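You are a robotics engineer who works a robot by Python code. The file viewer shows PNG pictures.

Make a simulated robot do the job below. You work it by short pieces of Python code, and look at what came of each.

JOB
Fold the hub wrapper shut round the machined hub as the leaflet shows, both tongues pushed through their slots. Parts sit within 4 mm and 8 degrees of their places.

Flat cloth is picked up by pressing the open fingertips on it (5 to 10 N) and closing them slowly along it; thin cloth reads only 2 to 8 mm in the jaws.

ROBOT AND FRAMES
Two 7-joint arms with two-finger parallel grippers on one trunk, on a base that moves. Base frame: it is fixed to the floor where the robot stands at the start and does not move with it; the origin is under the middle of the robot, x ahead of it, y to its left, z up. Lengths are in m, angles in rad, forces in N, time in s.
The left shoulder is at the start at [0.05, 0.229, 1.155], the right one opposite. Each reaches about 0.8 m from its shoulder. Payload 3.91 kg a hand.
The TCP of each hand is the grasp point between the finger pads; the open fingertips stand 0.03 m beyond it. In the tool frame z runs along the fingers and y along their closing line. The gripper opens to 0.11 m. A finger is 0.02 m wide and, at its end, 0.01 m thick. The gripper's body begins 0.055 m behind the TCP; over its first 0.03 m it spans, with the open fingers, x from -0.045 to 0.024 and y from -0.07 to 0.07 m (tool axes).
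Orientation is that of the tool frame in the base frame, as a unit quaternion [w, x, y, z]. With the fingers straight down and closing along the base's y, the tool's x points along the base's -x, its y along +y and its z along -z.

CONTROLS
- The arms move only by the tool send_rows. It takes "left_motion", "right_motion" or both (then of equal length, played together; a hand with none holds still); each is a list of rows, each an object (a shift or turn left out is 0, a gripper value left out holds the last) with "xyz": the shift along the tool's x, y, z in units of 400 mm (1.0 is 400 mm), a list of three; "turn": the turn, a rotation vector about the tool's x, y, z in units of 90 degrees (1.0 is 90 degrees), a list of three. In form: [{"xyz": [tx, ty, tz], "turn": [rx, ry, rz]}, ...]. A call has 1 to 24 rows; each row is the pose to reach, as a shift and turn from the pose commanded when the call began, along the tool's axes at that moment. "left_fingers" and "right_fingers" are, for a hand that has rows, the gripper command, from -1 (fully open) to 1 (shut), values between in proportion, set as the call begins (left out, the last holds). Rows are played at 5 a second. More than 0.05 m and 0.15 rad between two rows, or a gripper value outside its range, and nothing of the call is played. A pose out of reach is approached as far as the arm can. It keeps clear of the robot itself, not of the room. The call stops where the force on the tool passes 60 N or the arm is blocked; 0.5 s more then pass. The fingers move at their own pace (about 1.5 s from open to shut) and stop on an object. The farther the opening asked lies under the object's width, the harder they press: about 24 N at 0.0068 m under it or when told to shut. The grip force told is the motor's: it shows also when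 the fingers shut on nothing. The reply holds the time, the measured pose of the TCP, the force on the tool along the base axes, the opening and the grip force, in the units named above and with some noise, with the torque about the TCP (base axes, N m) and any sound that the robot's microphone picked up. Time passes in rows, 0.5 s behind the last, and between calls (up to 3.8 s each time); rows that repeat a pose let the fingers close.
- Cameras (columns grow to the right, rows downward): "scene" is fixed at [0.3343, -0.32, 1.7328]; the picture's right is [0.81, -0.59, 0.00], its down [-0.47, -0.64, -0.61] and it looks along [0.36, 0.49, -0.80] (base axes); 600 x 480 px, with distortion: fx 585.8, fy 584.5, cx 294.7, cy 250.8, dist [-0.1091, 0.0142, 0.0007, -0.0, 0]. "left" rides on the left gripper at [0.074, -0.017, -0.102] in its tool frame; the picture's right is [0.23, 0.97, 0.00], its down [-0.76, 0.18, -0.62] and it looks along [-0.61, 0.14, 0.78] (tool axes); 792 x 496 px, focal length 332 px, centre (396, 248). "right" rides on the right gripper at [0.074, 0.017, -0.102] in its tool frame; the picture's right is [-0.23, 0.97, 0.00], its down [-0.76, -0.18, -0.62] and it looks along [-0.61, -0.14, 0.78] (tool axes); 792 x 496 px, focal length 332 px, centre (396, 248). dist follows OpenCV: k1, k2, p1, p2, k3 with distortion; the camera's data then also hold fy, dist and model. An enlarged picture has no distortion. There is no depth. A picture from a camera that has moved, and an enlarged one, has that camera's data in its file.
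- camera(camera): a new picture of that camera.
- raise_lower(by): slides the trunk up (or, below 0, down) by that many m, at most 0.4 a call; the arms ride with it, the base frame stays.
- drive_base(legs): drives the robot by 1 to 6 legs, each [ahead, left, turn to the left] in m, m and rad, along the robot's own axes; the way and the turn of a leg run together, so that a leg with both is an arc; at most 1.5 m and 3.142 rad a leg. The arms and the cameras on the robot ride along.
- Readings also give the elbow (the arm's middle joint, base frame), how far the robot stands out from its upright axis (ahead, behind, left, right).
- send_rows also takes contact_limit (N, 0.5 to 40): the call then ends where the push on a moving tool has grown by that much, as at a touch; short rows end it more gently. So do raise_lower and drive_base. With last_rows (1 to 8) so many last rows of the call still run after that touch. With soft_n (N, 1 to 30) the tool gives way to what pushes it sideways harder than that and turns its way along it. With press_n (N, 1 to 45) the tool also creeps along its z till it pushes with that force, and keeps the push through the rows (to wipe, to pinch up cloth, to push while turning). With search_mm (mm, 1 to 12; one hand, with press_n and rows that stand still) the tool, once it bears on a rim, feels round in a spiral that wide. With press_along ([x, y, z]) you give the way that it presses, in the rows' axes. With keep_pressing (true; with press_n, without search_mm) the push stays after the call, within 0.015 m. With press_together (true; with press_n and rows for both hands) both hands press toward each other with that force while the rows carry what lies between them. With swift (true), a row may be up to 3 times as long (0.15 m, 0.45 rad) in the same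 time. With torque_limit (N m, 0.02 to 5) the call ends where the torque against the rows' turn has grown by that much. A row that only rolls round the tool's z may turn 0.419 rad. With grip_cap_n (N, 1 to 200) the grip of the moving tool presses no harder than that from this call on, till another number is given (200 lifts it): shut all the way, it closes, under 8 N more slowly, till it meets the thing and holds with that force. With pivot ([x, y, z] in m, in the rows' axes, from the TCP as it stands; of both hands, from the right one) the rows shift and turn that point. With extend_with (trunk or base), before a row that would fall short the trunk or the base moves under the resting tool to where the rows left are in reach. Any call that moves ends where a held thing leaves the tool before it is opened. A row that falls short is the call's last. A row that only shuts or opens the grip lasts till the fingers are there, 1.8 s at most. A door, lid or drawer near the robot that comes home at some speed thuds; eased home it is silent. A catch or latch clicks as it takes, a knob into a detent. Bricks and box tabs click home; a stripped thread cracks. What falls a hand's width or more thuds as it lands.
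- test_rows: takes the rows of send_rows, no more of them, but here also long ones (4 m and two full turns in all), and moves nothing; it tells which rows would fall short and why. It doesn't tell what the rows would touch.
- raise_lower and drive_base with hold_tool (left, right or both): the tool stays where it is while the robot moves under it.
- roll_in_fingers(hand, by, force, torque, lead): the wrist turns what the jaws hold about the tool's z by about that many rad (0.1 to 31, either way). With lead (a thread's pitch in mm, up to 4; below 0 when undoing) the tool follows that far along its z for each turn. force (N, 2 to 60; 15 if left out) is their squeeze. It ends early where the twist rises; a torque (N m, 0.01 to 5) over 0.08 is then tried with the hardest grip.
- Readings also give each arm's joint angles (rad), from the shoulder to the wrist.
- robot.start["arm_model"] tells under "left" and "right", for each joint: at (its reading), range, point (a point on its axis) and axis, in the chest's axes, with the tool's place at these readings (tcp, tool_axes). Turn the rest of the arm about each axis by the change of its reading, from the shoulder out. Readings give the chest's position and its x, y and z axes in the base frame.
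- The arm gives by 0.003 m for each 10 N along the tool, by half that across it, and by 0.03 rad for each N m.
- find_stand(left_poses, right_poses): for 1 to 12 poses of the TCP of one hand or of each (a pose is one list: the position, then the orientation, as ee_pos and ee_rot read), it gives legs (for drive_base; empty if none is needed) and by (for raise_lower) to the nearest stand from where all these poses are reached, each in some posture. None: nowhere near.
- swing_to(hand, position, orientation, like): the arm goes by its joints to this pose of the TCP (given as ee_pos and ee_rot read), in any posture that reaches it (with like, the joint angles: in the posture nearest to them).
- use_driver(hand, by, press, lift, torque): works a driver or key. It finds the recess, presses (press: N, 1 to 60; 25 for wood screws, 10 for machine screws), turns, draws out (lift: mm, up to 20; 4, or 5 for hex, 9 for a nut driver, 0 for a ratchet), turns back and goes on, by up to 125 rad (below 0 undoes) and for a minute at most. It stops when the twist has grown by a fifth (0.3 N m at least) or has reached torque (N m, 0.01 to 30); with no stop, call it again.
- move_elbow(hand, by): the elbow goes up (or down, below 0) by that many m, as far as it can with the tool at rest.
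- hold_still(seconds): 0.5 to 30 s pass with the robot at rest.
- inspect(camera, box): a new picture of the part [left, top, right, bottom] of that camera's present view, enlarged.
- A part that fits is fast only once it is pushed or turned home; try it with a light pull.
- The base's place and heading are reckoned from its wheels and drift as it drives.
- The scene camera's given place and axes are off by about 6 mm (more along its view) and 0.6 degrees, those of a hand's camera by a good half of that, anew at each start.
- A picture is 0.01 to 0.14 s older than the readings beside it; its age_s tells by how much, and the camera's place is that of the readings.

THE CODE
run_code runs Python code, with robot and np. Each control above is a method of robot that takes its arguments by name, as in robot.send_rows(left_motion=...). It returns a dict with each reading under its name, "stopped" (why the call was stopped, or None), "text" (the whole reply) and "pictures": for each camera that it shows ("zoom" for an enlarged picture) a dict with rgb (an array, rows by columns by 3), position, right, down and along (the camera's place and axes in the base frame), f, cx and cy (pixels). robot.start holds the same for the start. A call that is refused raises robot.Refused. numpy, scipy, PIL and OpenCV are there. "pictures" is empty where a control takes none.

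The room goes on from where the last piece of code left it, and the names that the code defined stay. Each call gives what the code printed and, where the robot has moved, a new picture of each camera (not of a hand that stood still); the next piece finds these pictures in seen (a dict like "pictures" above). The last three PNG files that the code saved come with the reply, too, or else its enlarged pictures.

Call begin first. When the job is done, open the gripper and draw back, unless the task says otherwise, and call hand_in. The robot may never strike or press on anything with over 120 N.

Request:
begin()

```text
The code runs in /workdir/runs/start0.
time_s: 0.0
left_ee_pos: [0.3936, 0.2784, 1.1368]
left_ee_rot: [0.0, 0.0, 1.0, 0.0]
left_force: [-0.1, -0.5, -0.6]
left_moment: [0.03, -0.01, 0.0]
left_finger_gap: 0.1098
left_grip_force: 0.0
left_joint angles: [-0.428, 2.272, 0.681, 1.904, 2.21, -1.489, 0.689]
left_elbow: [0.1509, 0.4601, 1.3418]
right_ee_pos: [0.3473, -0.0603, 1.1219]
right_ee_rot: [0.0, 0.0, 1.0, 0.0]
right_force: [0.4, 0.0, -0.1]
right_moment: [-0.01, 0.0, 0.0]
right_finger_gap: 0.11
right_grip_force: 0.0
right_joint angles: [1.707, 0.422, -1.185, 1.946, -1.278, 1.929, -1.541]
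right_elbow: [0.337, -0.3393, 1.204]
trunk travel left (down, up): [-0.375, 0.128]
robot x, y, heading: [0.0007, -0.002, 0.003]
stands out: [0.441, 0.295, 0.532, 0.404]
chest position: [0.0015, 0.0003, 1.1548]
chest axes: [[1.0, 0.0, 0.0], [0.0, 1.0, 0.0], [0.0, 0.0, 1.0]]
at 0 s; pictures: scene, right, left
```

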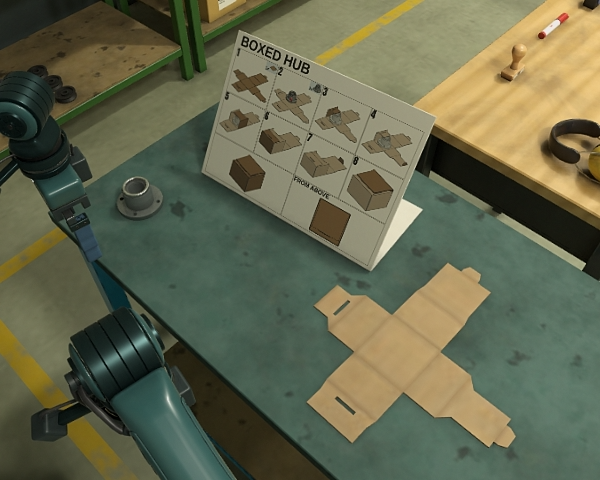

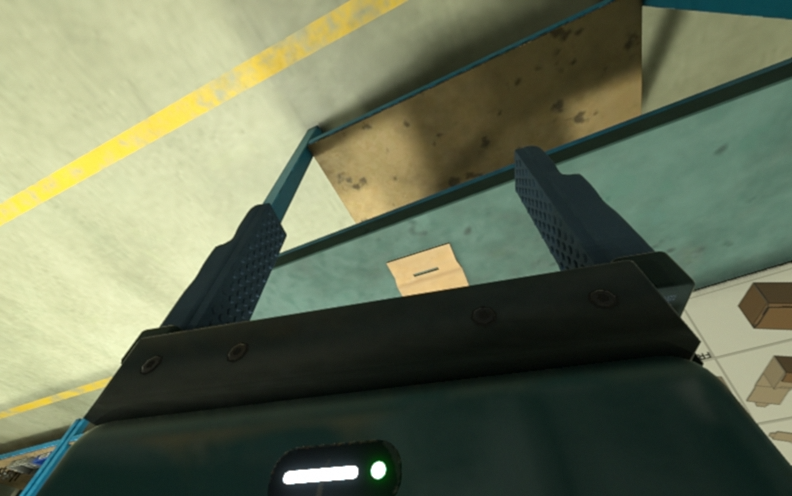

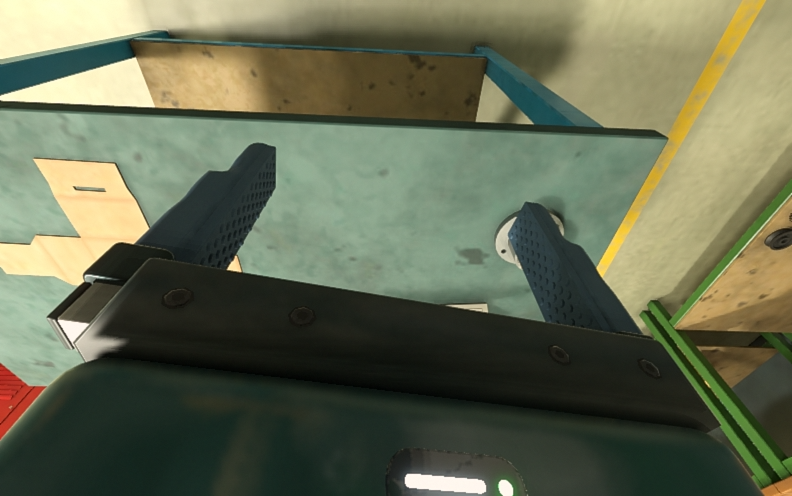

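```python
from PIL import Image
import os
def save(p,name):
    Image.fromarray(p['rgb']).save(name)
r=robot.inspect(camera='scene',box=[195,20,445,280]);save(r['pictures']['zoom'],'a.png')
print({k:v for k,v in r['pictures']['zoom'].items() if k!='rgb'}, r['pictures']['zoom']['rgb'].shape)
r=robot.inspect(camera='scene',box=[290,250,530,450]);save(r['pictures']['zoom'],'b.png')
r=robot.inspect(camera='scene',box=[100,160,180,230]);save(r['pictures']['zoom'],'c.png')
print(robot.start.keys())
print({k:v for k,v in robot.start['pictures']['scene'].items() if k!='rgb'})
print(robot.start['arm_model'])
```

```text
{'position': array([ 0.3343, -0.32  ,  1.7328]), 'right': array([ 0.8066, -0.5911,  0.    ]), 'down': array([-0.4705, -0.6421, -0.6052]), 'along': array([ 0.3577,  0.4882, -0.7961]), 'f': 1051.0, 'cx': 252.9, 'cy': 425.8, 'age_s': 0.021} (479, 600, 3)
dict_keys(['stopped', 'text', 'time_s', 'left_ee_pos', 'left_ee_rot', 'left_force', 'left_moment', 'left_finger_gap', 'left_grip_force', 'left_joint angles', 'left_elbow', 'right_ee_pos', 'right_ee_rot', 'right_force', 'right_moment', 'right_finger_gap', 'right_grip_force', 'right_joint angles', 'right_elbow', 'trunk travel left (down, up)', 'robot x, y, heading', 'stands out', 'chest position', 'chest axes', 'pictures', 'arm_model'])
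{'position': array([ 0.3343, -0.32  ,  1.7328]), 'right': array([ 0.8066, -0.5911,  0.    ]), 'down': array([-0.4705, -0.6421, -0.6052]), 'along': array([ 0.3577,  0.4882, -0.7961]), 'f': 585.8, 'cx': 294.7, 'cy': 250.8, 'fy': 584.5, 'dist': array([-0.1091,  0.0142,  0.0007, -0.    ,  0.    ]), 'model': 'radial', 'age_s': 0.021}
{'left': {'at': [-0.42691, 2.27312, 0.68155, 1.90363, 2.20889, -1.48824, 0.68958], 'range': [[-1.15192, 2.96706], [-0.40143, 2.56563], [-2.56563, 2.56563], [0.03491, 2.51327], [-2.86234, 2.86234], [-2.00713, 2.00713], [-3.00197, 3.00197]], 'point': [[0.05, 0.1646, 0.0], [0.05, 0.229, 0.0], [0.0749, 0.3, 0.0547], [0.151, 0.4575, 0.1846], [0.2358, 0.4084, 0.1886], [0.3927, 0.2791, 0.1718], [0.3927, 0.2791, 0.1168]], 'axis': [[0.0, -1.0, 0.0], [0.9102, 0.0, -0.4141], [-0.2675, -0.7634, -0.588], [0.328, 0.5017, -0.8005], [-0.7689, 0.634, 0.0823], [-0.6362, -0.7715, -0.0001], [-0.0002, 0.0, 1.0]], 'slides': [False, False, False, False, False, False, False], 'tcp': [0.3927, 0.2791, -0.0182], 'tool_axes': [[-1.0, -0.0001, -0.0002], [-0.0001, 1.0, 0.0], [0.0002, 0.0, -1.0]]}, 'right': {'at': [1.70763, 0.42254, -1.18508, 1.94534, -1.27706, 1.92772, -1.54025], 'range': [[-1.15192, 2.96706], [-0.40143, 2.56563], [-2.56563, 2.56563], [0.03491, 2.51327], [-2.86234, 2.86234], [-2.00713, 2.00713], [-3.00197, 3.00197]], 'point': [[0.05, -0.1646, 0.0], [0.05, -0.229, 0.0], [0.134, -0.2671, 0.0116], [0.3366, -0.3392, 0.0471], [0.3531, -0.2508, 0.086], [0.3474, -0.0597, 0.1574], [0.3474, -0.0597, 0.1024]], 'axis': [[0.0, -1.0, 0.0], [0.1365, 0.0, -0.9906], [0.9035, -0.4101, 0.1245], [-0.2793, -0.3431, 0.8968], [-0.0281, 0.9365, 0.3495], [-0.9995, -0.03, 0.0001], [-0.0001, 0.0001, -1.0]], 'slides': [False, False, False, False, False, False, False], 'tcp': [0.3473, -0.0597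, -0.0326], 'tool_axes': [[-1.0, 0.0005, 0.0001], [0.0005, 1.0, 0.0001], [-0.0001, 0.0001, -1.0]]}}
at 0 s; pictures: a.png, b.png, c.png
```

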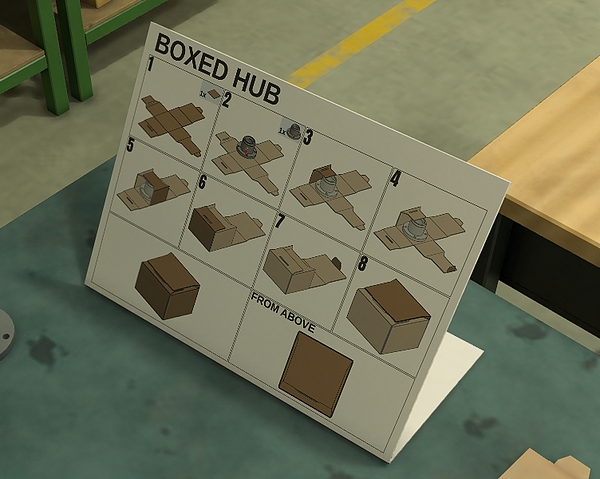

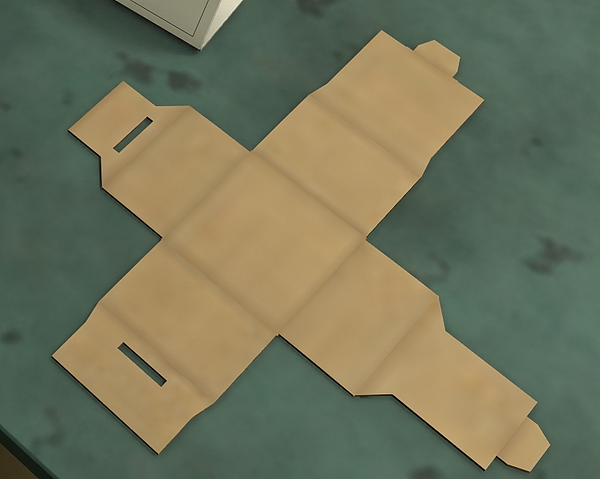

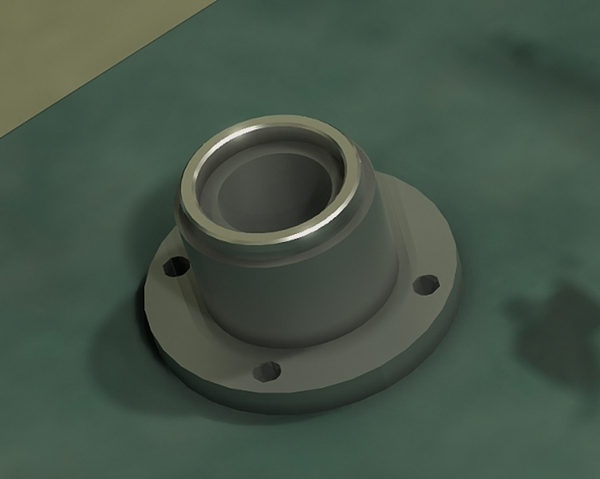

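```python
def zoom(cam,box,name=None):
    r=robot.inspect(camera=cam,box=[int(b) for b in box]);p=r['pictures']['zoom']
    if name: save(p,name)
    return p
cs=[(252,83),(295,101),(338,119),(387,141),(240,120),(283,138),(323,160),(371,187),(246,173),(329,222)]
ims=[]
for c in cs:
    p=zoom('scene',[c[0]-35,c[1]-28,c[0]+35,c[1]+28]); ims.append(p['rgb'][:479,:600])
    print(p['rgb'].shape)
def grid(ims,n):
    h=max(i.shape[0] for i in ims);w=max(i.shape[1] for i in ims)
    rows=(len(ims)+n-1)//n
    G=np.zeros((rows*h,n*w,3),np.uint8)
    for k,i in enumerate(ims):
        G[(k//n)*h:(k//n)*h+i.shape[0],(k%n)*w:(k%n)*w+i.shape[1]]=i
    return G
Image.fromarray(grid(ims[:4],2)).save('a.png')
Image.fromarray(grid(ims[4:8],2)).save('b.png')
Image.fromarray(grid(ims[8:],2)).save('c.png')
```

```text
(479, 600, 3)
(479, 600, 3)
(479, 600, 3)
(479, 600, 3)
(479, 600, 3)
(479, 600, 3)
(479, 600, 3)
(479, 600, 3)
(479, 600, 3)
(479, 600, 3)
at 0 s; pictures: a.png, b.png, c.png
```

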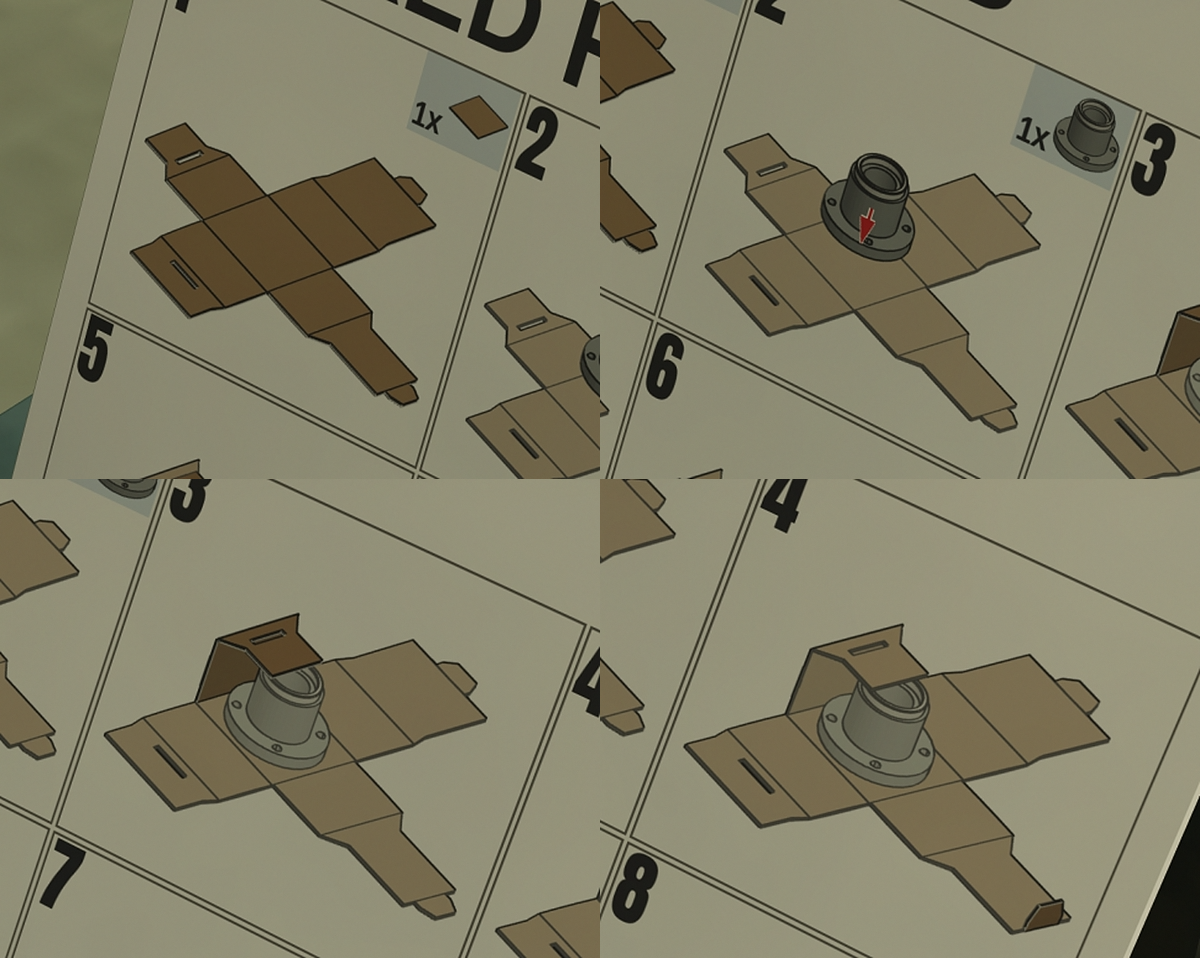

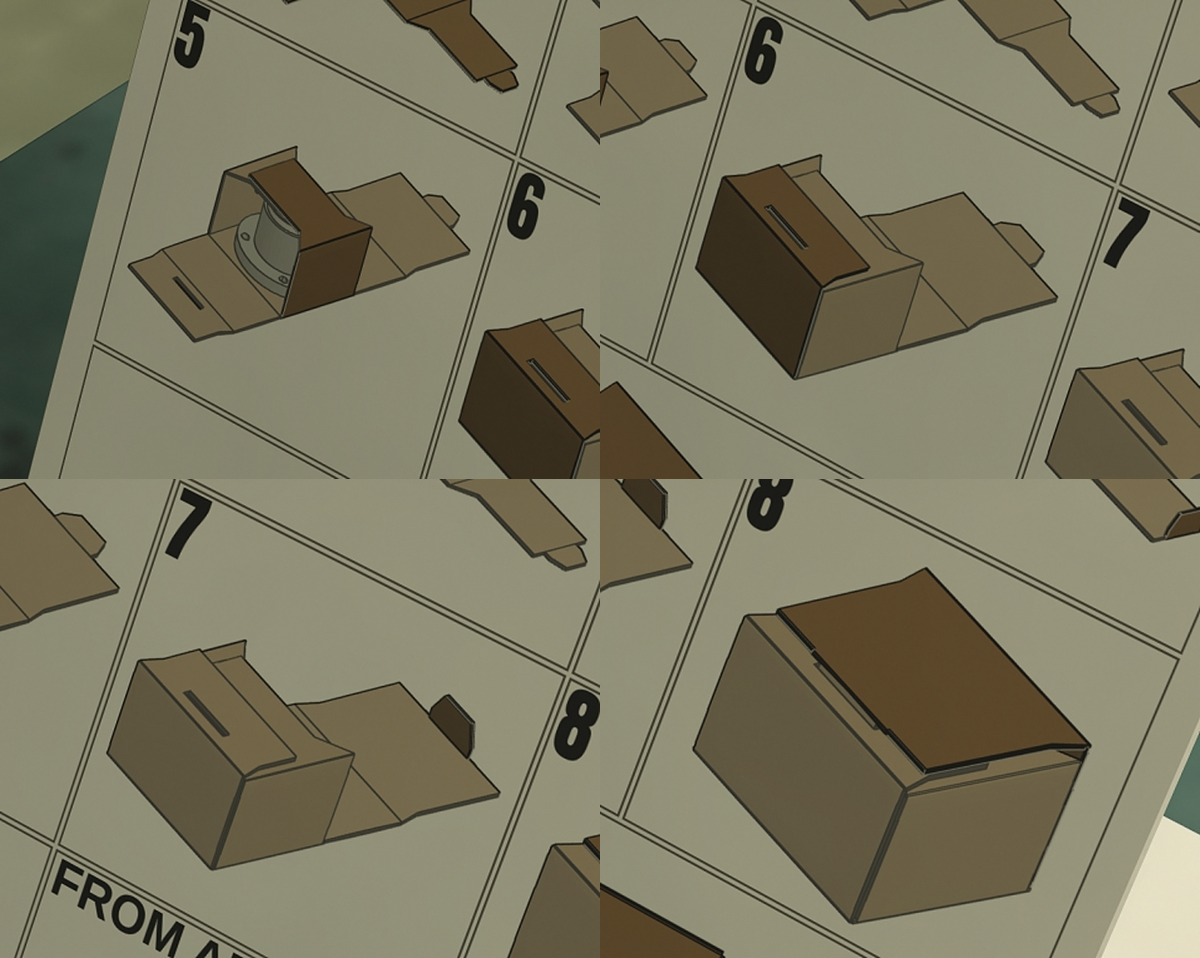

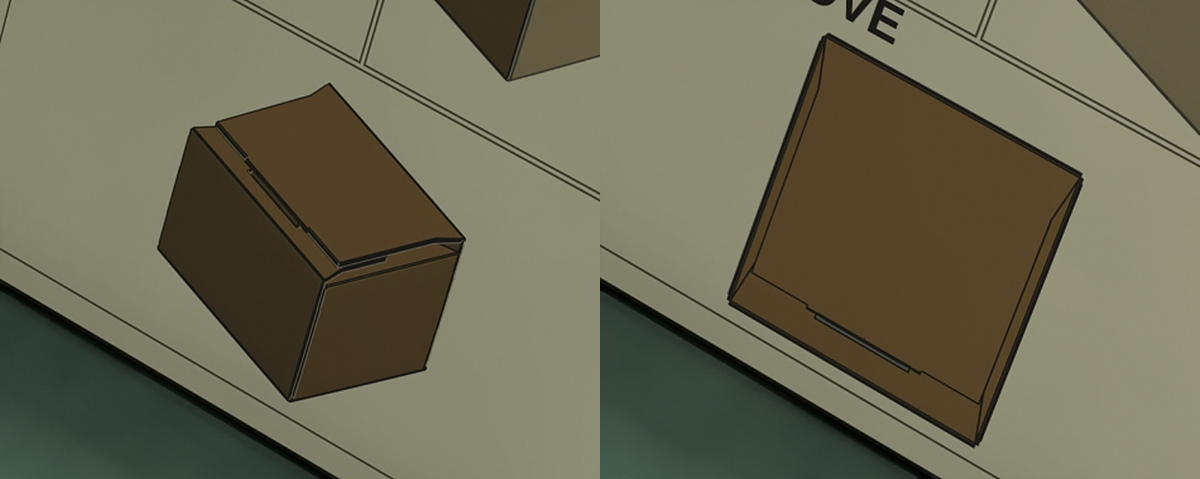

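```python
import cv2
from scipy.spatial.transform import Rotation as Rot, Slerp
np.set_printoptions(precision=4,suppress=True,linewidth=160)
def ray(p,uv):
    u,v=uv
    if 'dist' in p and p.get('dist') is not None:
        K=np.array([[p['f'],0,p['cx']],[0,p.get('fy',p['f']),p['cy']],[0,0,1]])
        x,y=cv2.undistortPoints(np.array([[[u,v]]],float),K,np.array(p['dist'],float))[0,0]
    else:
        x=(u-p['cx'])/p['f'];y=(v-p['cy'])/p['f']
    d=np.array(p['along'])+x*np.array(p['right'])+y*np.array(p['down'])
    return np.array(p['position'],float),d/np.linalg.norm(d)
def onz(p,uv,z):
    o,d=ray(p,uv);return o+d*(z-o[2])/d[2]
def proj(p,X):
    X=np.atleast_2d(X)-np.array(p['position'])
    c=np.stack([X@p['right'],X@p['down'],X@p['along']],1)
    x=c[:,0]/c[:,2];y=c[:,1]/c[:,2]
    if 'dist' in p and p.get('dist') is not None:
        k1,k2,p1,p2,k3=p['dist'];r2=x*x+y*y;k=1+k1*r2+k2*r2*r2+k3*r2**3
        x,y=x*k+2*p1*x*y+p2*(r2+2*x*x),y*k+p1*(r2+2*y*y)+2*p2*x*y
    return np.stack([x*p['f']+p['cx'],y*p.get('fy',p['f'])+p['cy']],1).squeeze()
def tri(*obs):
    A=np.zeros((3,3));b=np.zeros(3);rs=[]
    for p,uv in obs:
        o,d=ray(p,uv);M=np.eye(3)-np.outer(d,d);A+=M;b+=M@o;rs.append((o,M))
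    X=np.linalg.solve(A,b)
    return X,[round(float(np.linalg.norm(M@(X-o))),4) for o,M in rs]
S0=robot.start['pictures']['scene'];L0=robot.start['pictures']['left'];R0=robot.start['pictures']['right']
Z=zoom('scene',[290,250,530,450])
print(tri((Z,(52,355)),(L0,(115,163)),(R0,(450,243))))
print(tri((Z,(159,454)),(L0,(34,158)),(R0,(387,262))))
```

```text
(array([ 0.5656, -0.0344,  0.8546]), [0.001, 0.0021, 0.002])
(array([ 0.5815, -0.1293,  0.8532]), [0.0008, 0.0018, 0.0016])
at 0 s; pictures: 015_zoom.png
```

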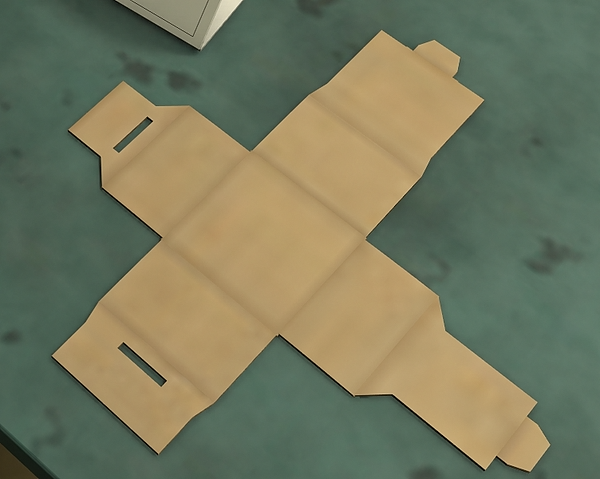

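```python
def rectify(p,z,x0,x1,y0,y1,res=0.0005,gridstep=0.02):
    # image: up=+x, left=+y
    xs=np.arange(x1,x0,-res);ys=np.arange(y1,y0,-res)
    X,Y=np.meshgrid(xs,ys,indexing='ij')
    P=np.stack([X.ravel(),Y.ravel(),np.full(X.size,z)],1)
    uv=proj(p,P).reshape(len(xs),len(ys),2).astype(np.float32)
    im=cv2.remap(p['rgb'],uv[...,0],uv[...,1],cv2.INTER_CUBIC).copy()
    if gridstep:
        for x in np.arange(np.ceil(x0/gridstep)*gridstep,x1,gridstep):
            r=int(round((x1-x)/res));cv2.line(im,(0,r),(8,r),(255,255,255),1);cv2.putText(im,'%.2f'%x,(10,r+4),0,0.35,(255,255,255),1)
        for y in np.arange(np.ceil(y0/gridstep)*gridstep,y1,gridstep):
            c=int(round((y1-y)/res));cv2.line(im,(c,0),(c,8),(255,255,255),1);cv2.putText(im,'%.2f'%y,(c-14,20),0,0.33,(255,255,255),1)
    return im
Image.fromarray(rectify(Z,0.854,0.52,1.0,-0.32,0.16)).save('a.png')
Image.fromarray(rectify(S0,0.852,0.3,1.3,-0.5,0.7,res=0.001,gridstep=0.05)).save('b.png')
pts={'b_nl':(162,238),'b_nr':(279,335),'b_fr':(366,238),'b_fl':(251,151),
'Lw_n':(102,187),'Lw_f':(190,106),'Lneck_n':(100,155),'Lneck_f':(156,106),'Lend_n':(68,129),'Lend_f':(123,81),
'Ls1':(113,150),'Ls2':(118,153),'Ls3':(153,120),'Ls4':(148,116),
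'Rw_n':(355,395),'Rw_f':(438,295),'Rneck_n':(392,394),'Rneck_f':(445,330),'Rend_n':(486,470),'Rend_f':(537,403),'Rt1':(497,456),'Rt2':(507,465),'Rt3':(530,471),'Rt4':(550,445),'Rt5':(538,424),'Rt6':(528,416),
'Nw_l':(98,302),'Nw_r':(214,403),'Nend_l':(52,355),'Nend_r':(159,454),'Ns1':(117,347),'Ns2':(122,342),'Ns3':(167,381),'Ns4':(162,387),
'Fw_l':(307,96),'Fw_r':(423,176),'Fend_l':(381,30),'Fend_r':(484,100),'Ft1':(412,50),'Ft2':(419,44),'Ft3':(435,40),'Ft4':(460,57),'Ft5':(458,71),'Ft6':(452,77)}
W={k:onz(Z,v,0.854) for k,v in pts.items()}
c=np.mean([W[k] for k in ['b_nl','b_nr','b_fr','b_fl']],0)
ex=(W['Fend_l']+W['Fend_r']-W['Nend_l']-W['Nend_r']);ex/=np.linalg.norm(ex);ey=np.cross([0,0,1],ex)
print(c,np.degrees(np.arctan2(ex[1],ex[0])))
for k in W: print(k,np.round([(W[k]-c)@ex*1000,(W[k]-c)@ey*1000],1))
```

```text
[ 0.7421 -0.055   0.854 ] 9.438869415446993
b_nl [-51.   52.7]
b_nr [-50.9 -53. ]
b_fr [ 51.4 -52.1]
b_fl [50.6 52.4]
Lw_n [-50.3 111.7]
Lw_f [ 49.4 111. ]
Lneck_n [-31.2 131.1]
Lneck_f [ 31.1 129.7]
Lend_n [-31.3 163.9]
Lend_f [ 30.6 163.3]
Ls1 [-21.1 127.1]
Ls2 [-20.5 122.6]
Ls3 [ 19.9 123. ]
Ls4 [ 20.  128.1]
Rw_n [ -49.2 -115.4]
Rw_f [  50.2 -114.2]
Rneck_n [ -31.4 -132.6]
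Rneck_f [  31.7 -132.3]
Rend_n [ -30.9 -205.3]
Rend_f [  30.8 -205.1]
Rt1 [ -18.2 -205.4]
Rt2 [ -18.7 -213.2]
Rt3 [ -11.7 -225.9]
Rt4 [  12.2 -226.2]
Rt5 [  18.9 -213.1]
Rt6 [  19.  -205.6]
Nw_l [-119.7   52.2]
Nw_r [-119.1  -51.6]
Nend_l [-170.1   48.4]
Nend_r [-170.3  -47.7]
Ns1 [-135.    20.7]
Ns2 [-129.9   20.6]
Ns3 [-129.4  -19.4]
Ns4 [-134.9  -19.7]
Fw_l [119.6  52.3]
Fw_r [122.8 -52.3]
Fend_l [211.6  48.3]
Fend_r [212.  -47.6]
Ft1 [212.6  19.2]
Ft2 [221.4  18.6]
Ft3 [233.6  11.7]
Ft4 [233.4 -11.7]
Ft5 [221.  -18.1]
Ft6 [212.9 -17.9]
at 0 s; pictures: a.png, b.png
```

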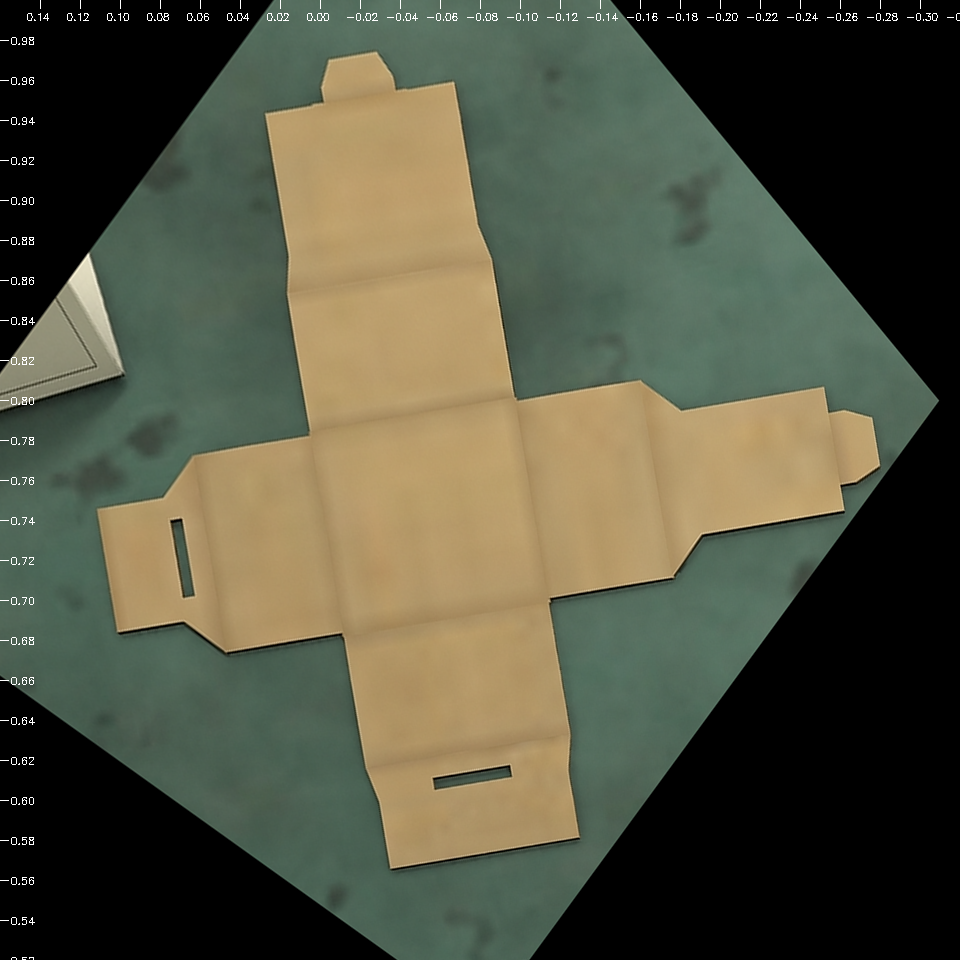

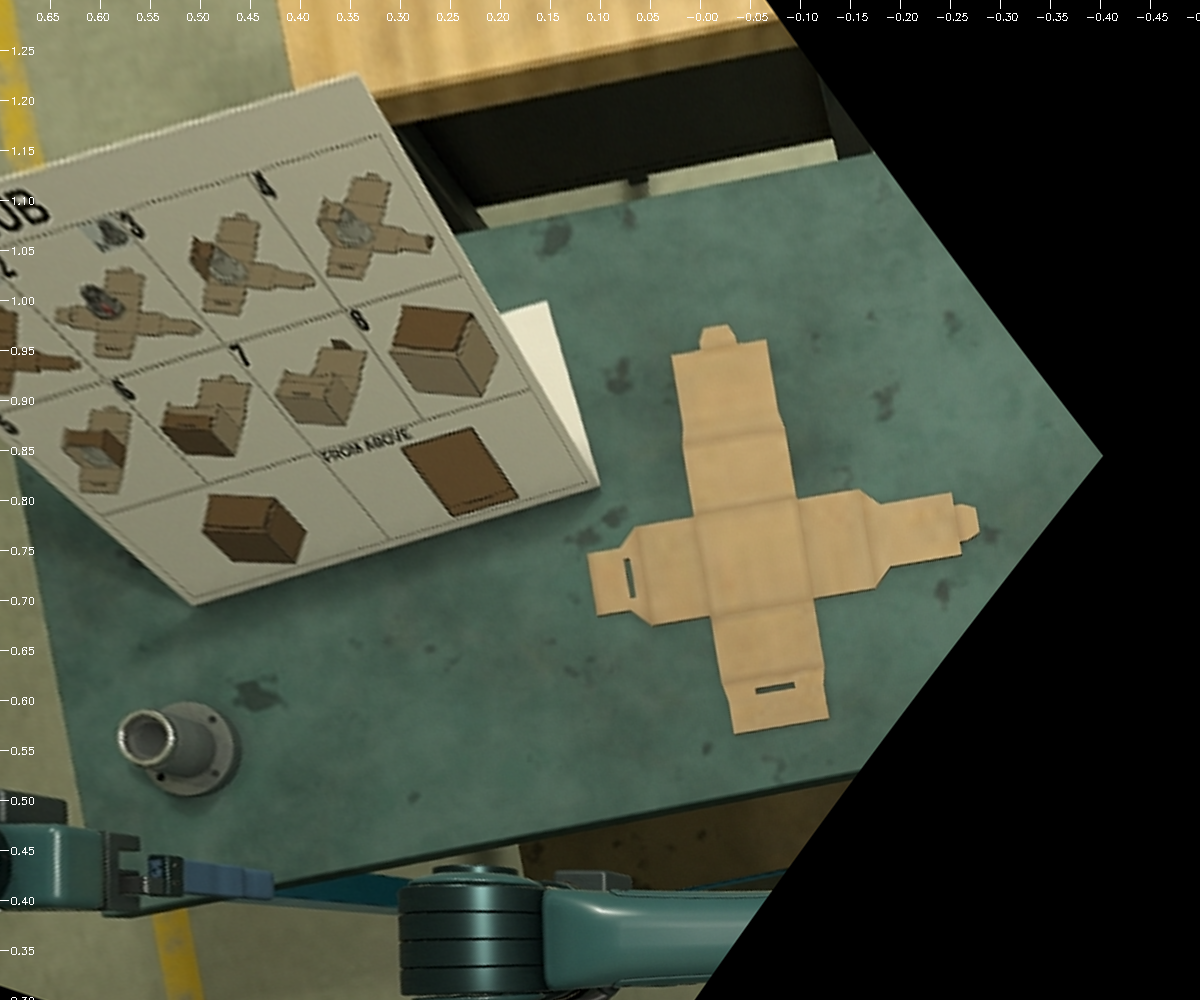

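```python
ST=dict(robot.start)
def upd(r):
    for k,v in r.items():
        if k not in('pictures',): ST[k]=v
    return r
def q2R(q): return Rot.from_quat([q[1],q[2],q[3],q[0]]).as_matrix()
def R2q(R):
    q=Rot.from_matrix(R).as_quat();return [float(q[3]),float(q[0]),float(q[1]),float(q[2])]
def pose(h): return np.array(ST[h+'_ee_pos'],float),q2R(ST[h+'_ee_rot'])
CMD={h:pose(h) for h in('left','right')}
def sync(h=None):
    for k in ([h] if h else ['left','right']): CMD[k]=pose(k)
def row(h,p,R,base=None):
    p0,R0=base or CMD[h]
    return {'xyz':[float(x) for x in R0.T@(np.array(p)-p0)/0.4],'turn':[float(x) for x in Rot.from_matrix(R0.T@R).as_rotvec()/(np.pi/2)]}
def interp(a,b,ds=0.03,da=0.12,n=None):
    p0,R0=a;p1,R1=b
    rv=Rot.from_matrix(R0.T@R1).as_rotvec()
    n=n or max(1,int(np.ceil(max(np.linalg.norm(p1-p0)/ds,np.linalg.norm(rv)/da))))
    return [(p0+(p1-p0)*t,R0@Rot.from_rotvec(rv*t).as_matrix()) for t in np.arange(1,n+1)/n]
def gv(gap): return float(np.clip(1-2*gap/0.11,-1,1))
def rep(h,r=None):
    p,R=pose(h);e=Rot.from_matrix(R@CMD[h][1].T).as_rotvec()
    print(h,'t',ST['time_s'],'p',p,'err mm',np.round((p-CMD[h][0])*1000,1),'deg',np.round(np.degrees(e),1),'F',ST[h+'_force'],'M',ST[h+'_moment'],'gap',ST[h+'_finger_gap'],'grip',ST[h+'_grip_force'],'stop',ST.get('stopped'))
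def extra(r):
    keys=('time_s','left_','right_','trunk','robot x','stands','chest')
    for l in r['text'].split('\n'):
        if l.strip() and not l.startswith(keys): print('  >>',l)
def play(paths,fing=None,quiet=False,**kw):
    # paths: {hand:[(p,R),...]} equal length
    n=len(next(iter(paths.values())));r=None
    for i in range(0,n,24):
        a=dict(kw)
        for h,P in paths.items():
            a[h+'_motion']=[row(h,*x) for x in P[i:i+24]]
            if fing and h in fing and fing[h] is not None and i==0: a[h+'_fingers']=fing[h]
        r=upd(robot.send_rows(**a));extra(r)
        if r['stopped'] or kw.get('press_n') or kw.get('soft_n'):
            for h in paths: sync(h)
            if r['stopped']: break
        else:
            for h,P in paths.items(): CMD[h]=P[i:i+24][-1]
    if not quiet:
        for h in paths: rep(h)
    return r
def go(h,p=None,R=None,gap=None,ds=0.03,da=0.12,hold=0,**kw):
    p=CMD[h][0] if p is None else np.array(p,float);R=CMD[h][1] if R is None else R
    P=interp(CMD[h],(p,R),ds,da);P+= [P[-1]]*hold
    return play({h:P},{h:None if gap is None else gv(gap)},**kw)
def test(h,poses):
    r=robot.test_rows(**{h+'_motion':[row(h,*x) for x in poses]});print(r['text']);return r
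def Rx(d): return Rot.from_euler('x',d,degrees=True).as_matrix()
def Ry(d): return Rot.from_euler('y',d,degrees=True).as_matrix()
def Rz(d): return Rot.from_euler('z',d,degrees=True).as_matrix()
DOWN=np.diag([-1.,1,-1])
def cam(c,name=None):
    r=robot.camera(camera=c);p=r['pictures'][c]
    if name: save(p,name)
    return p
test('right',[(np.array([0.30,-0.15,1.10]),Ry(45)@DOWN)])
```

```text
every row is in reach
at 0 s; pictures: scene
```

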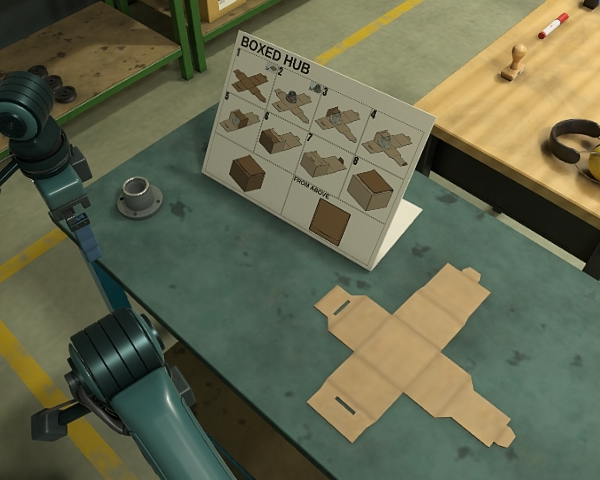

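```python
go('right',[0.33,-0.15,1.12],Ry(50)@DOWN);print(ST['stands out'])
```

```text
>> right joints allow a turn about the tool's z of: [5.411, -1.047]
right t 2.1 p [ 0.3316 -0.1499  1.1213] err mm [1.6 0.1 1.3] deg [ 0.3 -0.2 -0.1] F [-0.2, 0.2, 0.2] M [-0.02, -0.02, -0.01] gap 0.11 grip 0.0 stop None
[0.531, 0.295, 0.533, 0.459]
at 2 s; pictures: scene, right
```

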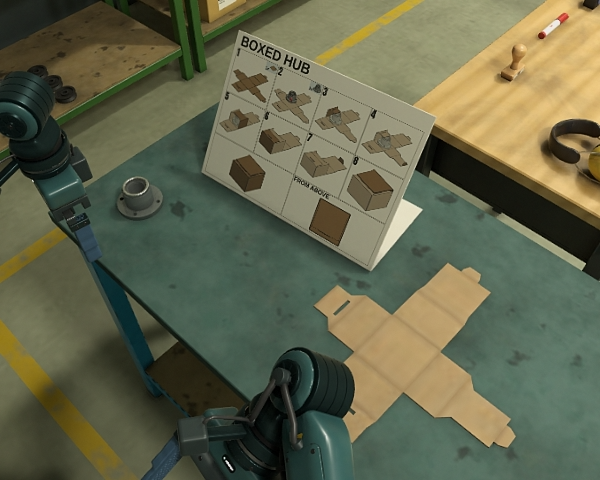

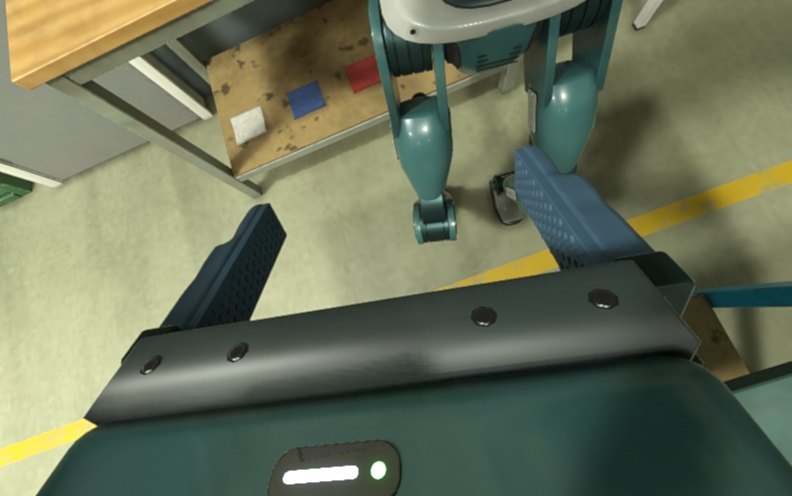

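```python
A=seen['right']
print(onz(A,(435,240),0.03),onz(A,(510,222),0.03))
go('right',[0.33,-0.25,1.12],Ry(75)@DOWN);print(ST['stands out'])
```

```text
[ 0.0988 -0.1552  0.03  ] [0.0837 0.1205 0.03  ]
  >> right hand out of reach, approached as far as the arm can: row 3 (row 3: joint 3, 6 at its end (1 is at the shoulder); short by 0.021 m and 0.087 rad)
  >> right joints allow a turn about the tool's z of: [5.411, -0.349]
right t 3.2 p [ 0.3297 -0.2038  1.1205] err mm [-0.3 46.2  0.5] deg [  0.2 -11.2  -0.3] F [-0.1, 0.4, 0.8] M [-0.01, -0.01, 0.02] gap 0.11 grip 0.0 stop None
[0.551, 0.295, 0.532, 0.422]
at 3 s; pictures: scene, right
```

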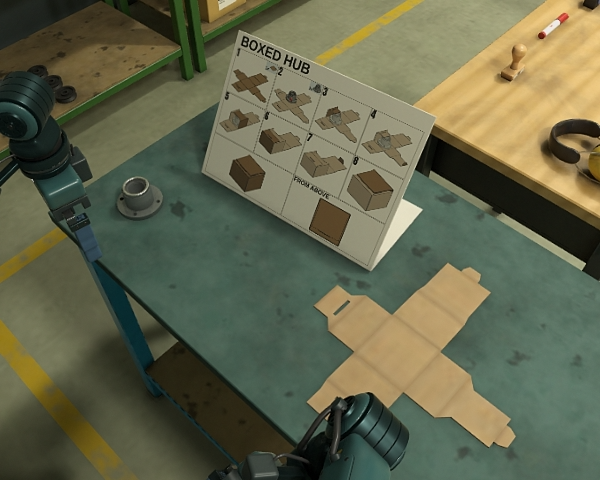

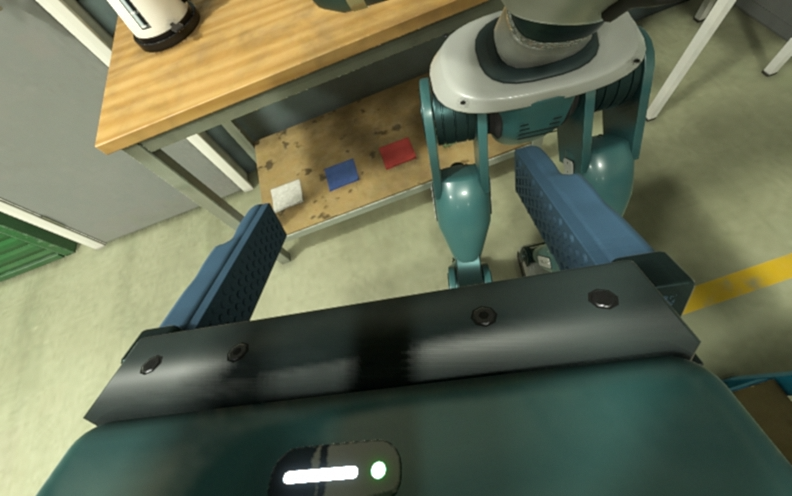

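```python
B=seen['right']
print(tri((A,(413,31)),(B,(464,102))))
print(tri((A,(430,197)),(B,(467,260))))
print(tri((A,(418,99)),(B,(460,166))))
print(tri((A,(533,95)),(B,(567,163))))
def play(paths,fing=None,quiet=False,**kw):
    n=len(next(iter(paths.values())));r=None
    for i in range(0,n,24):
        a=dict(kw)
        for h,P in paths.items():
            a[h+'_motion']=[row(h,*x) for x in P[i:i+24]]
            if fing and h in fing and fing[h] is not None and i==0: a[h+'_fingers']=fing[h]
        r=upd(robot.send_rows(**a));extra(r)
        short='out of reach' in r['text']
        if r['stopped'] or short or kw.get('press_n') or kw.get('soft_n'):
            for h in paths: sync(h)
            if r['stopped'] or short:
                r['short']=True;break
        else:
            for h,P in paths.items(): CMD[h]=P[i:i+24][-1]
    if not quiet:
        for h in paths: rep(h)
    return r
def extra(r):
    keys=('time_s','left_','right_','trunk','robot x','stands','chest','left joints allow','right joints allow')
    for l in r['text'].split('\n'):
        if l.strip() and not l.startswith(keys): print('  >>',l)
sync('right')
go('right',[0.33,-0.2,1.13],DOWN)
```

```text
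(array([ 0.001 , -0.119 ,  0.8697]), [0.0006, 0.0006])
(array([ 0.1119, -0.1394,  0.5398]), [0.0004, 0.0004])
(array([-0.0119, -0.1271,  0.7097]), [0.0012, 0.0012])
(array([-0.0117,  0.0849,  0.6433]), [0.0019, 0.0019])
right t 5.8 p [ 0.3308 -0.1997  1.1305] err mm [0.8 0.3 0.5] deg [-0.2 -0.1  0.3] F [0.2, 0.1, -1.4] M [0.0, 0.0, 0.01] gap 0.11 grip 0.0 stop None
at 6 s; pictures: scene, right
```

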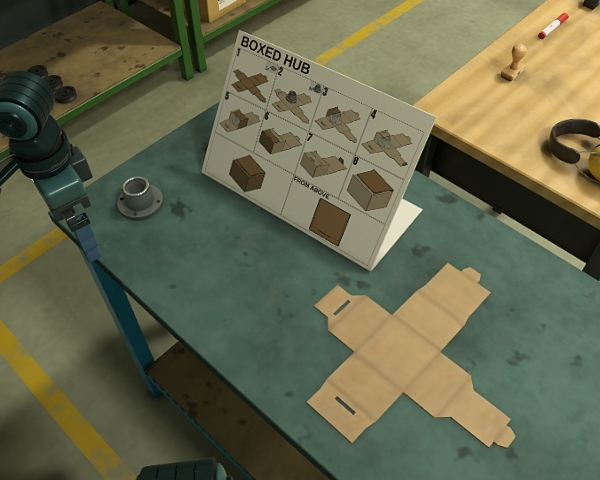

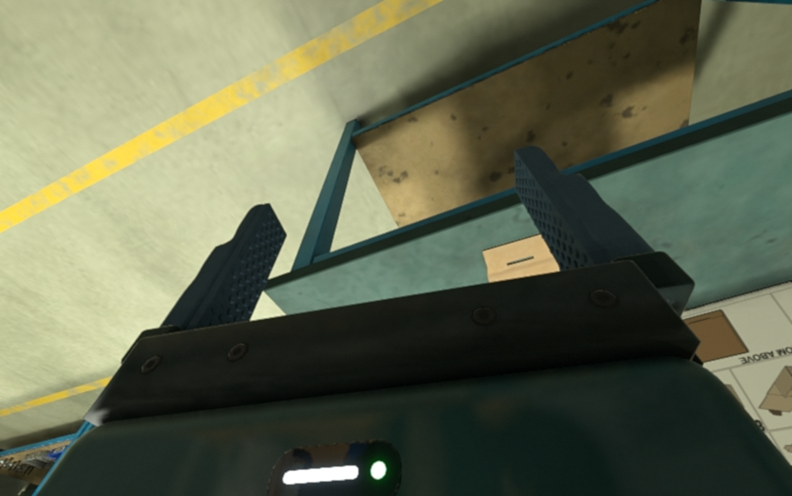

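```python
r=upd(robot.drive_base(legs=[[0,0,0.162],[0.235,-0.174,0]]));print(r['text']);sync()
```

```text
time_s: 13.1
left_ee_pos: [0.5794, 0.2204, 1.1361]
left_ee_rot: [0.0, -0.086, 0.996, 0.0]
left_force: [-0.1, 0.1, -0.9]
left_moment: [0.0, -0.01, 0.01]
left_finger_gap: 0.1098
left_grip_force: 0.1
left_joint angles: [-0.426, 2.274, 0.682, 1.902, 2.21, -1.491, 0.689]
left_elbow: [0.308, 0.3546, 1.3365]
right_ee_pos: [0.6009, -0.2626, 1.1306]
right_ee_rot: [0.001, -0.09, 0.996, -0.002]
right_force: [-0.4, -0.4, 0.3]
right_moment: [-0.01, -0.05, 0.01]
right_finger_gap: 0.11
right_grip_force: 0.1
right_joint angles: [2.552, 0.878, -2.091, 2.145, -0.934, 1.518, -2.063]
right_elbow: [0.4933, -0.5431, 1.3257]
trunk travel left (down, up): [-0.374, 0.129]
robot x, y, heading: [0.2372, -0.1219, 0.176]
stands out: [0.441, 0.295, 0.532, 0.525]
chest position: [0.2417, -0.1225, 1.1539]
chest axes: [[0.9851, 0.1719, 0.0], [-0.1719, 0.9851, 0.0], [0.0, 0.0, 1.0]]
stops so far: 1
stopped in leg 2: the robot was blocked (the scanner: something stands in the base's way); the commanded pose is now the measured one
at 13 s; pictures: scene, right, left
```

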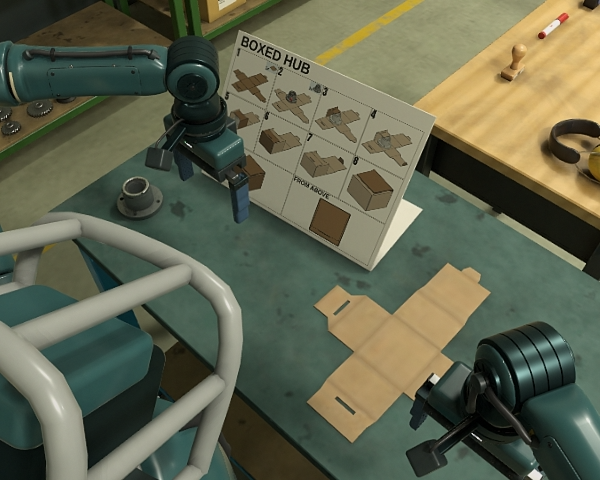

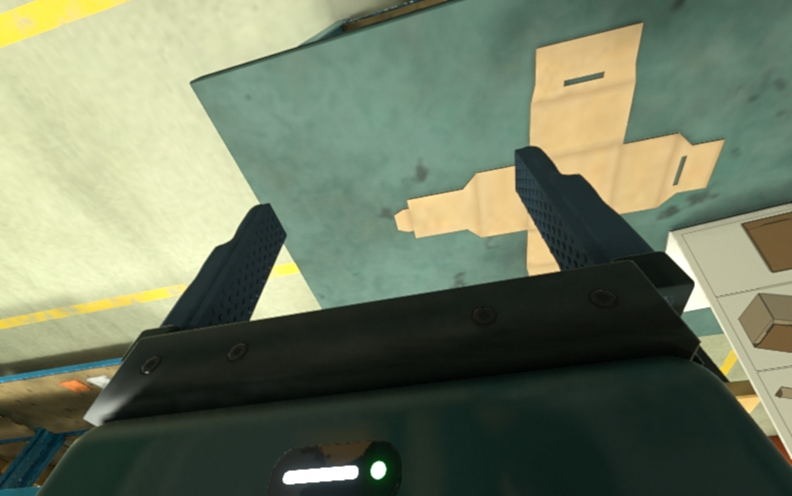

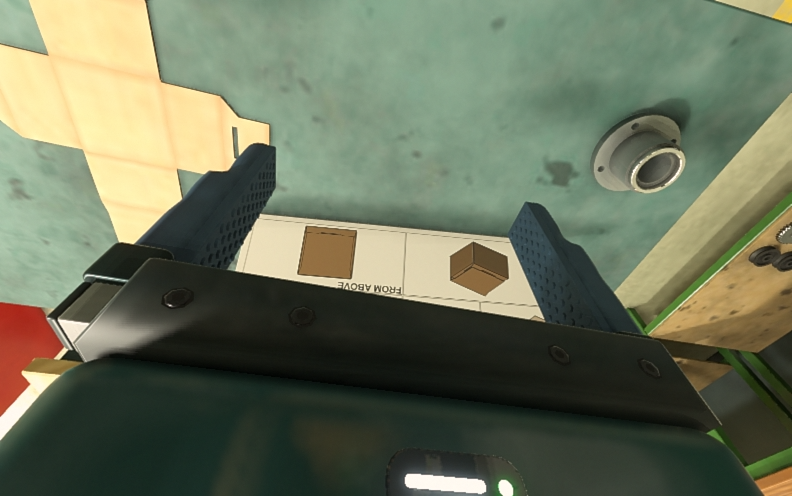

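```python
VL=[seen['left']];VR=[seen['right']]
go('left',[0.52,0.47,1.06],Rz(10)@DOWN)
H1=cam('left');print(ST['left_joint angles'])
go('left',[0.57,0.52,1.0],Rz(10)@DOWN)
H2=cam('left');save(H1,'a.png');print(ST['left_joint angles'])
```

```text
>> stops so far: 1
left t 15.4 p [0.5227 0.4732 1.0629] err mm [2.7 3.2 2.9] deg [-0.2 -0.  -0.1] F [-0.3, -0.8, 0.6] M [0.02, 0.0, 0.02] gap 0.1098 grip 0.0 stop None
[-0.215, 1.747, 0.351, 1.557, 1.745, -1.703, 0.047]
  >> stops so far: 1
left t 16.7 p [0.5695 0.5183 1.0003] err mm [-0.5 -1.7  0.3] deg [-0.1  0.1 -0.1] F [-0.4, 0.8, -0.2] M [0.04, -0.04, 0.02] gap 0.1098 grip 0.0 stop None
[-0.693, 1.962, 0.417, 1.244, 1.962, -1.384, -0.154]
at 17 s; pictures: scene, left, a.png
```

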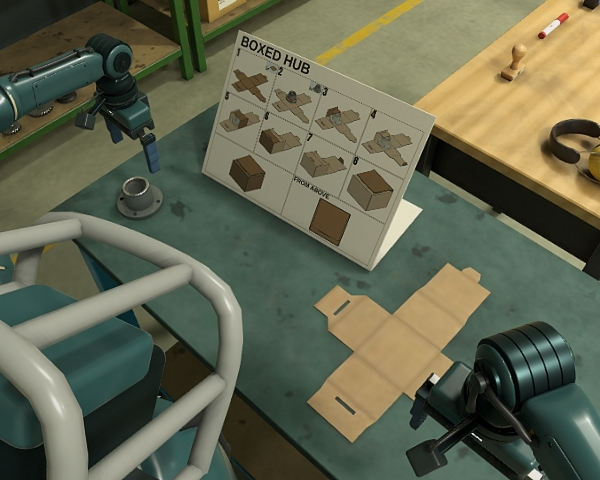

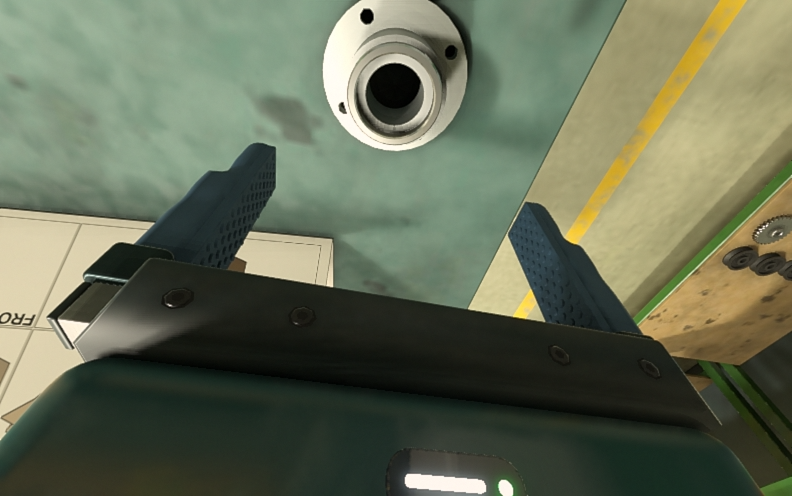

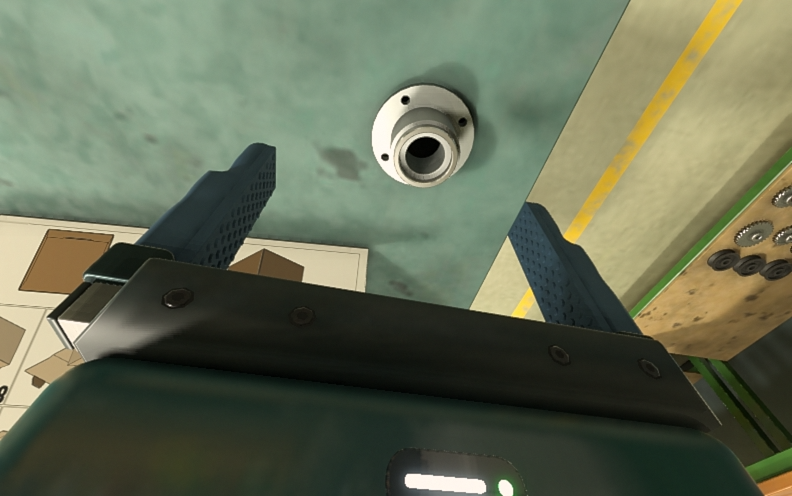

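```python
def extra(r):
    keys=('time_s','left_','right_','trunk','robot x','stands','chest','left joints allow','right joints allow','stops so far')
    for l in r['text'].split('\n'):
        if l.strip() and not l.startswith(keys): print('  >>',l)
hs=[tri((H1,a),(H2,b),(VL[0],c_)) for a,b,c_ in [((405,100),(366,16),(635,126)),((385,157),(342,107),(601,168))]]
hs.append(tri((H1,(462,122)),(H2,(451,52))))
for h in hs: print(h)
print(tri((H1,(426,156)),(H2,(396,93)),(VL[0],(658,169))))
print(ST['chest position'],ST['robot x, y, heading'])
Zh=zoom('left',[310,0,490,160],'b.png')
Image.fromarray(rectify(H2,0.908,0.48,0.62,0.44,0.58,res=0.0002,gridstep=0.01)).save('a.png')
Image.fromarray(rectify(H1,0.862,0.48,0.62,0.44,0.58,res=0.0002,gridstep=0.01)).save('c.png')
```

```text
(array([0.5194, 0.4783, 0.8703]), [0.0006, 0.0007, 0.0006])
(array([0.5719, 0.4808, 0.8708]), [0.0012, 0.0011, 0.0008])
(array([0.5165, 0.5312, 0.871 ]), [0.0003, 0.0003])
(array([0.5422, 0.5062, 0.9096]), [0.0005, 0.0003, 0.0004])
[0.2417, -0.1225, 1.1539] [0.2372, -0.1219, 0.176]
at 17 s; pictures: b.png, a.png, c.png
```

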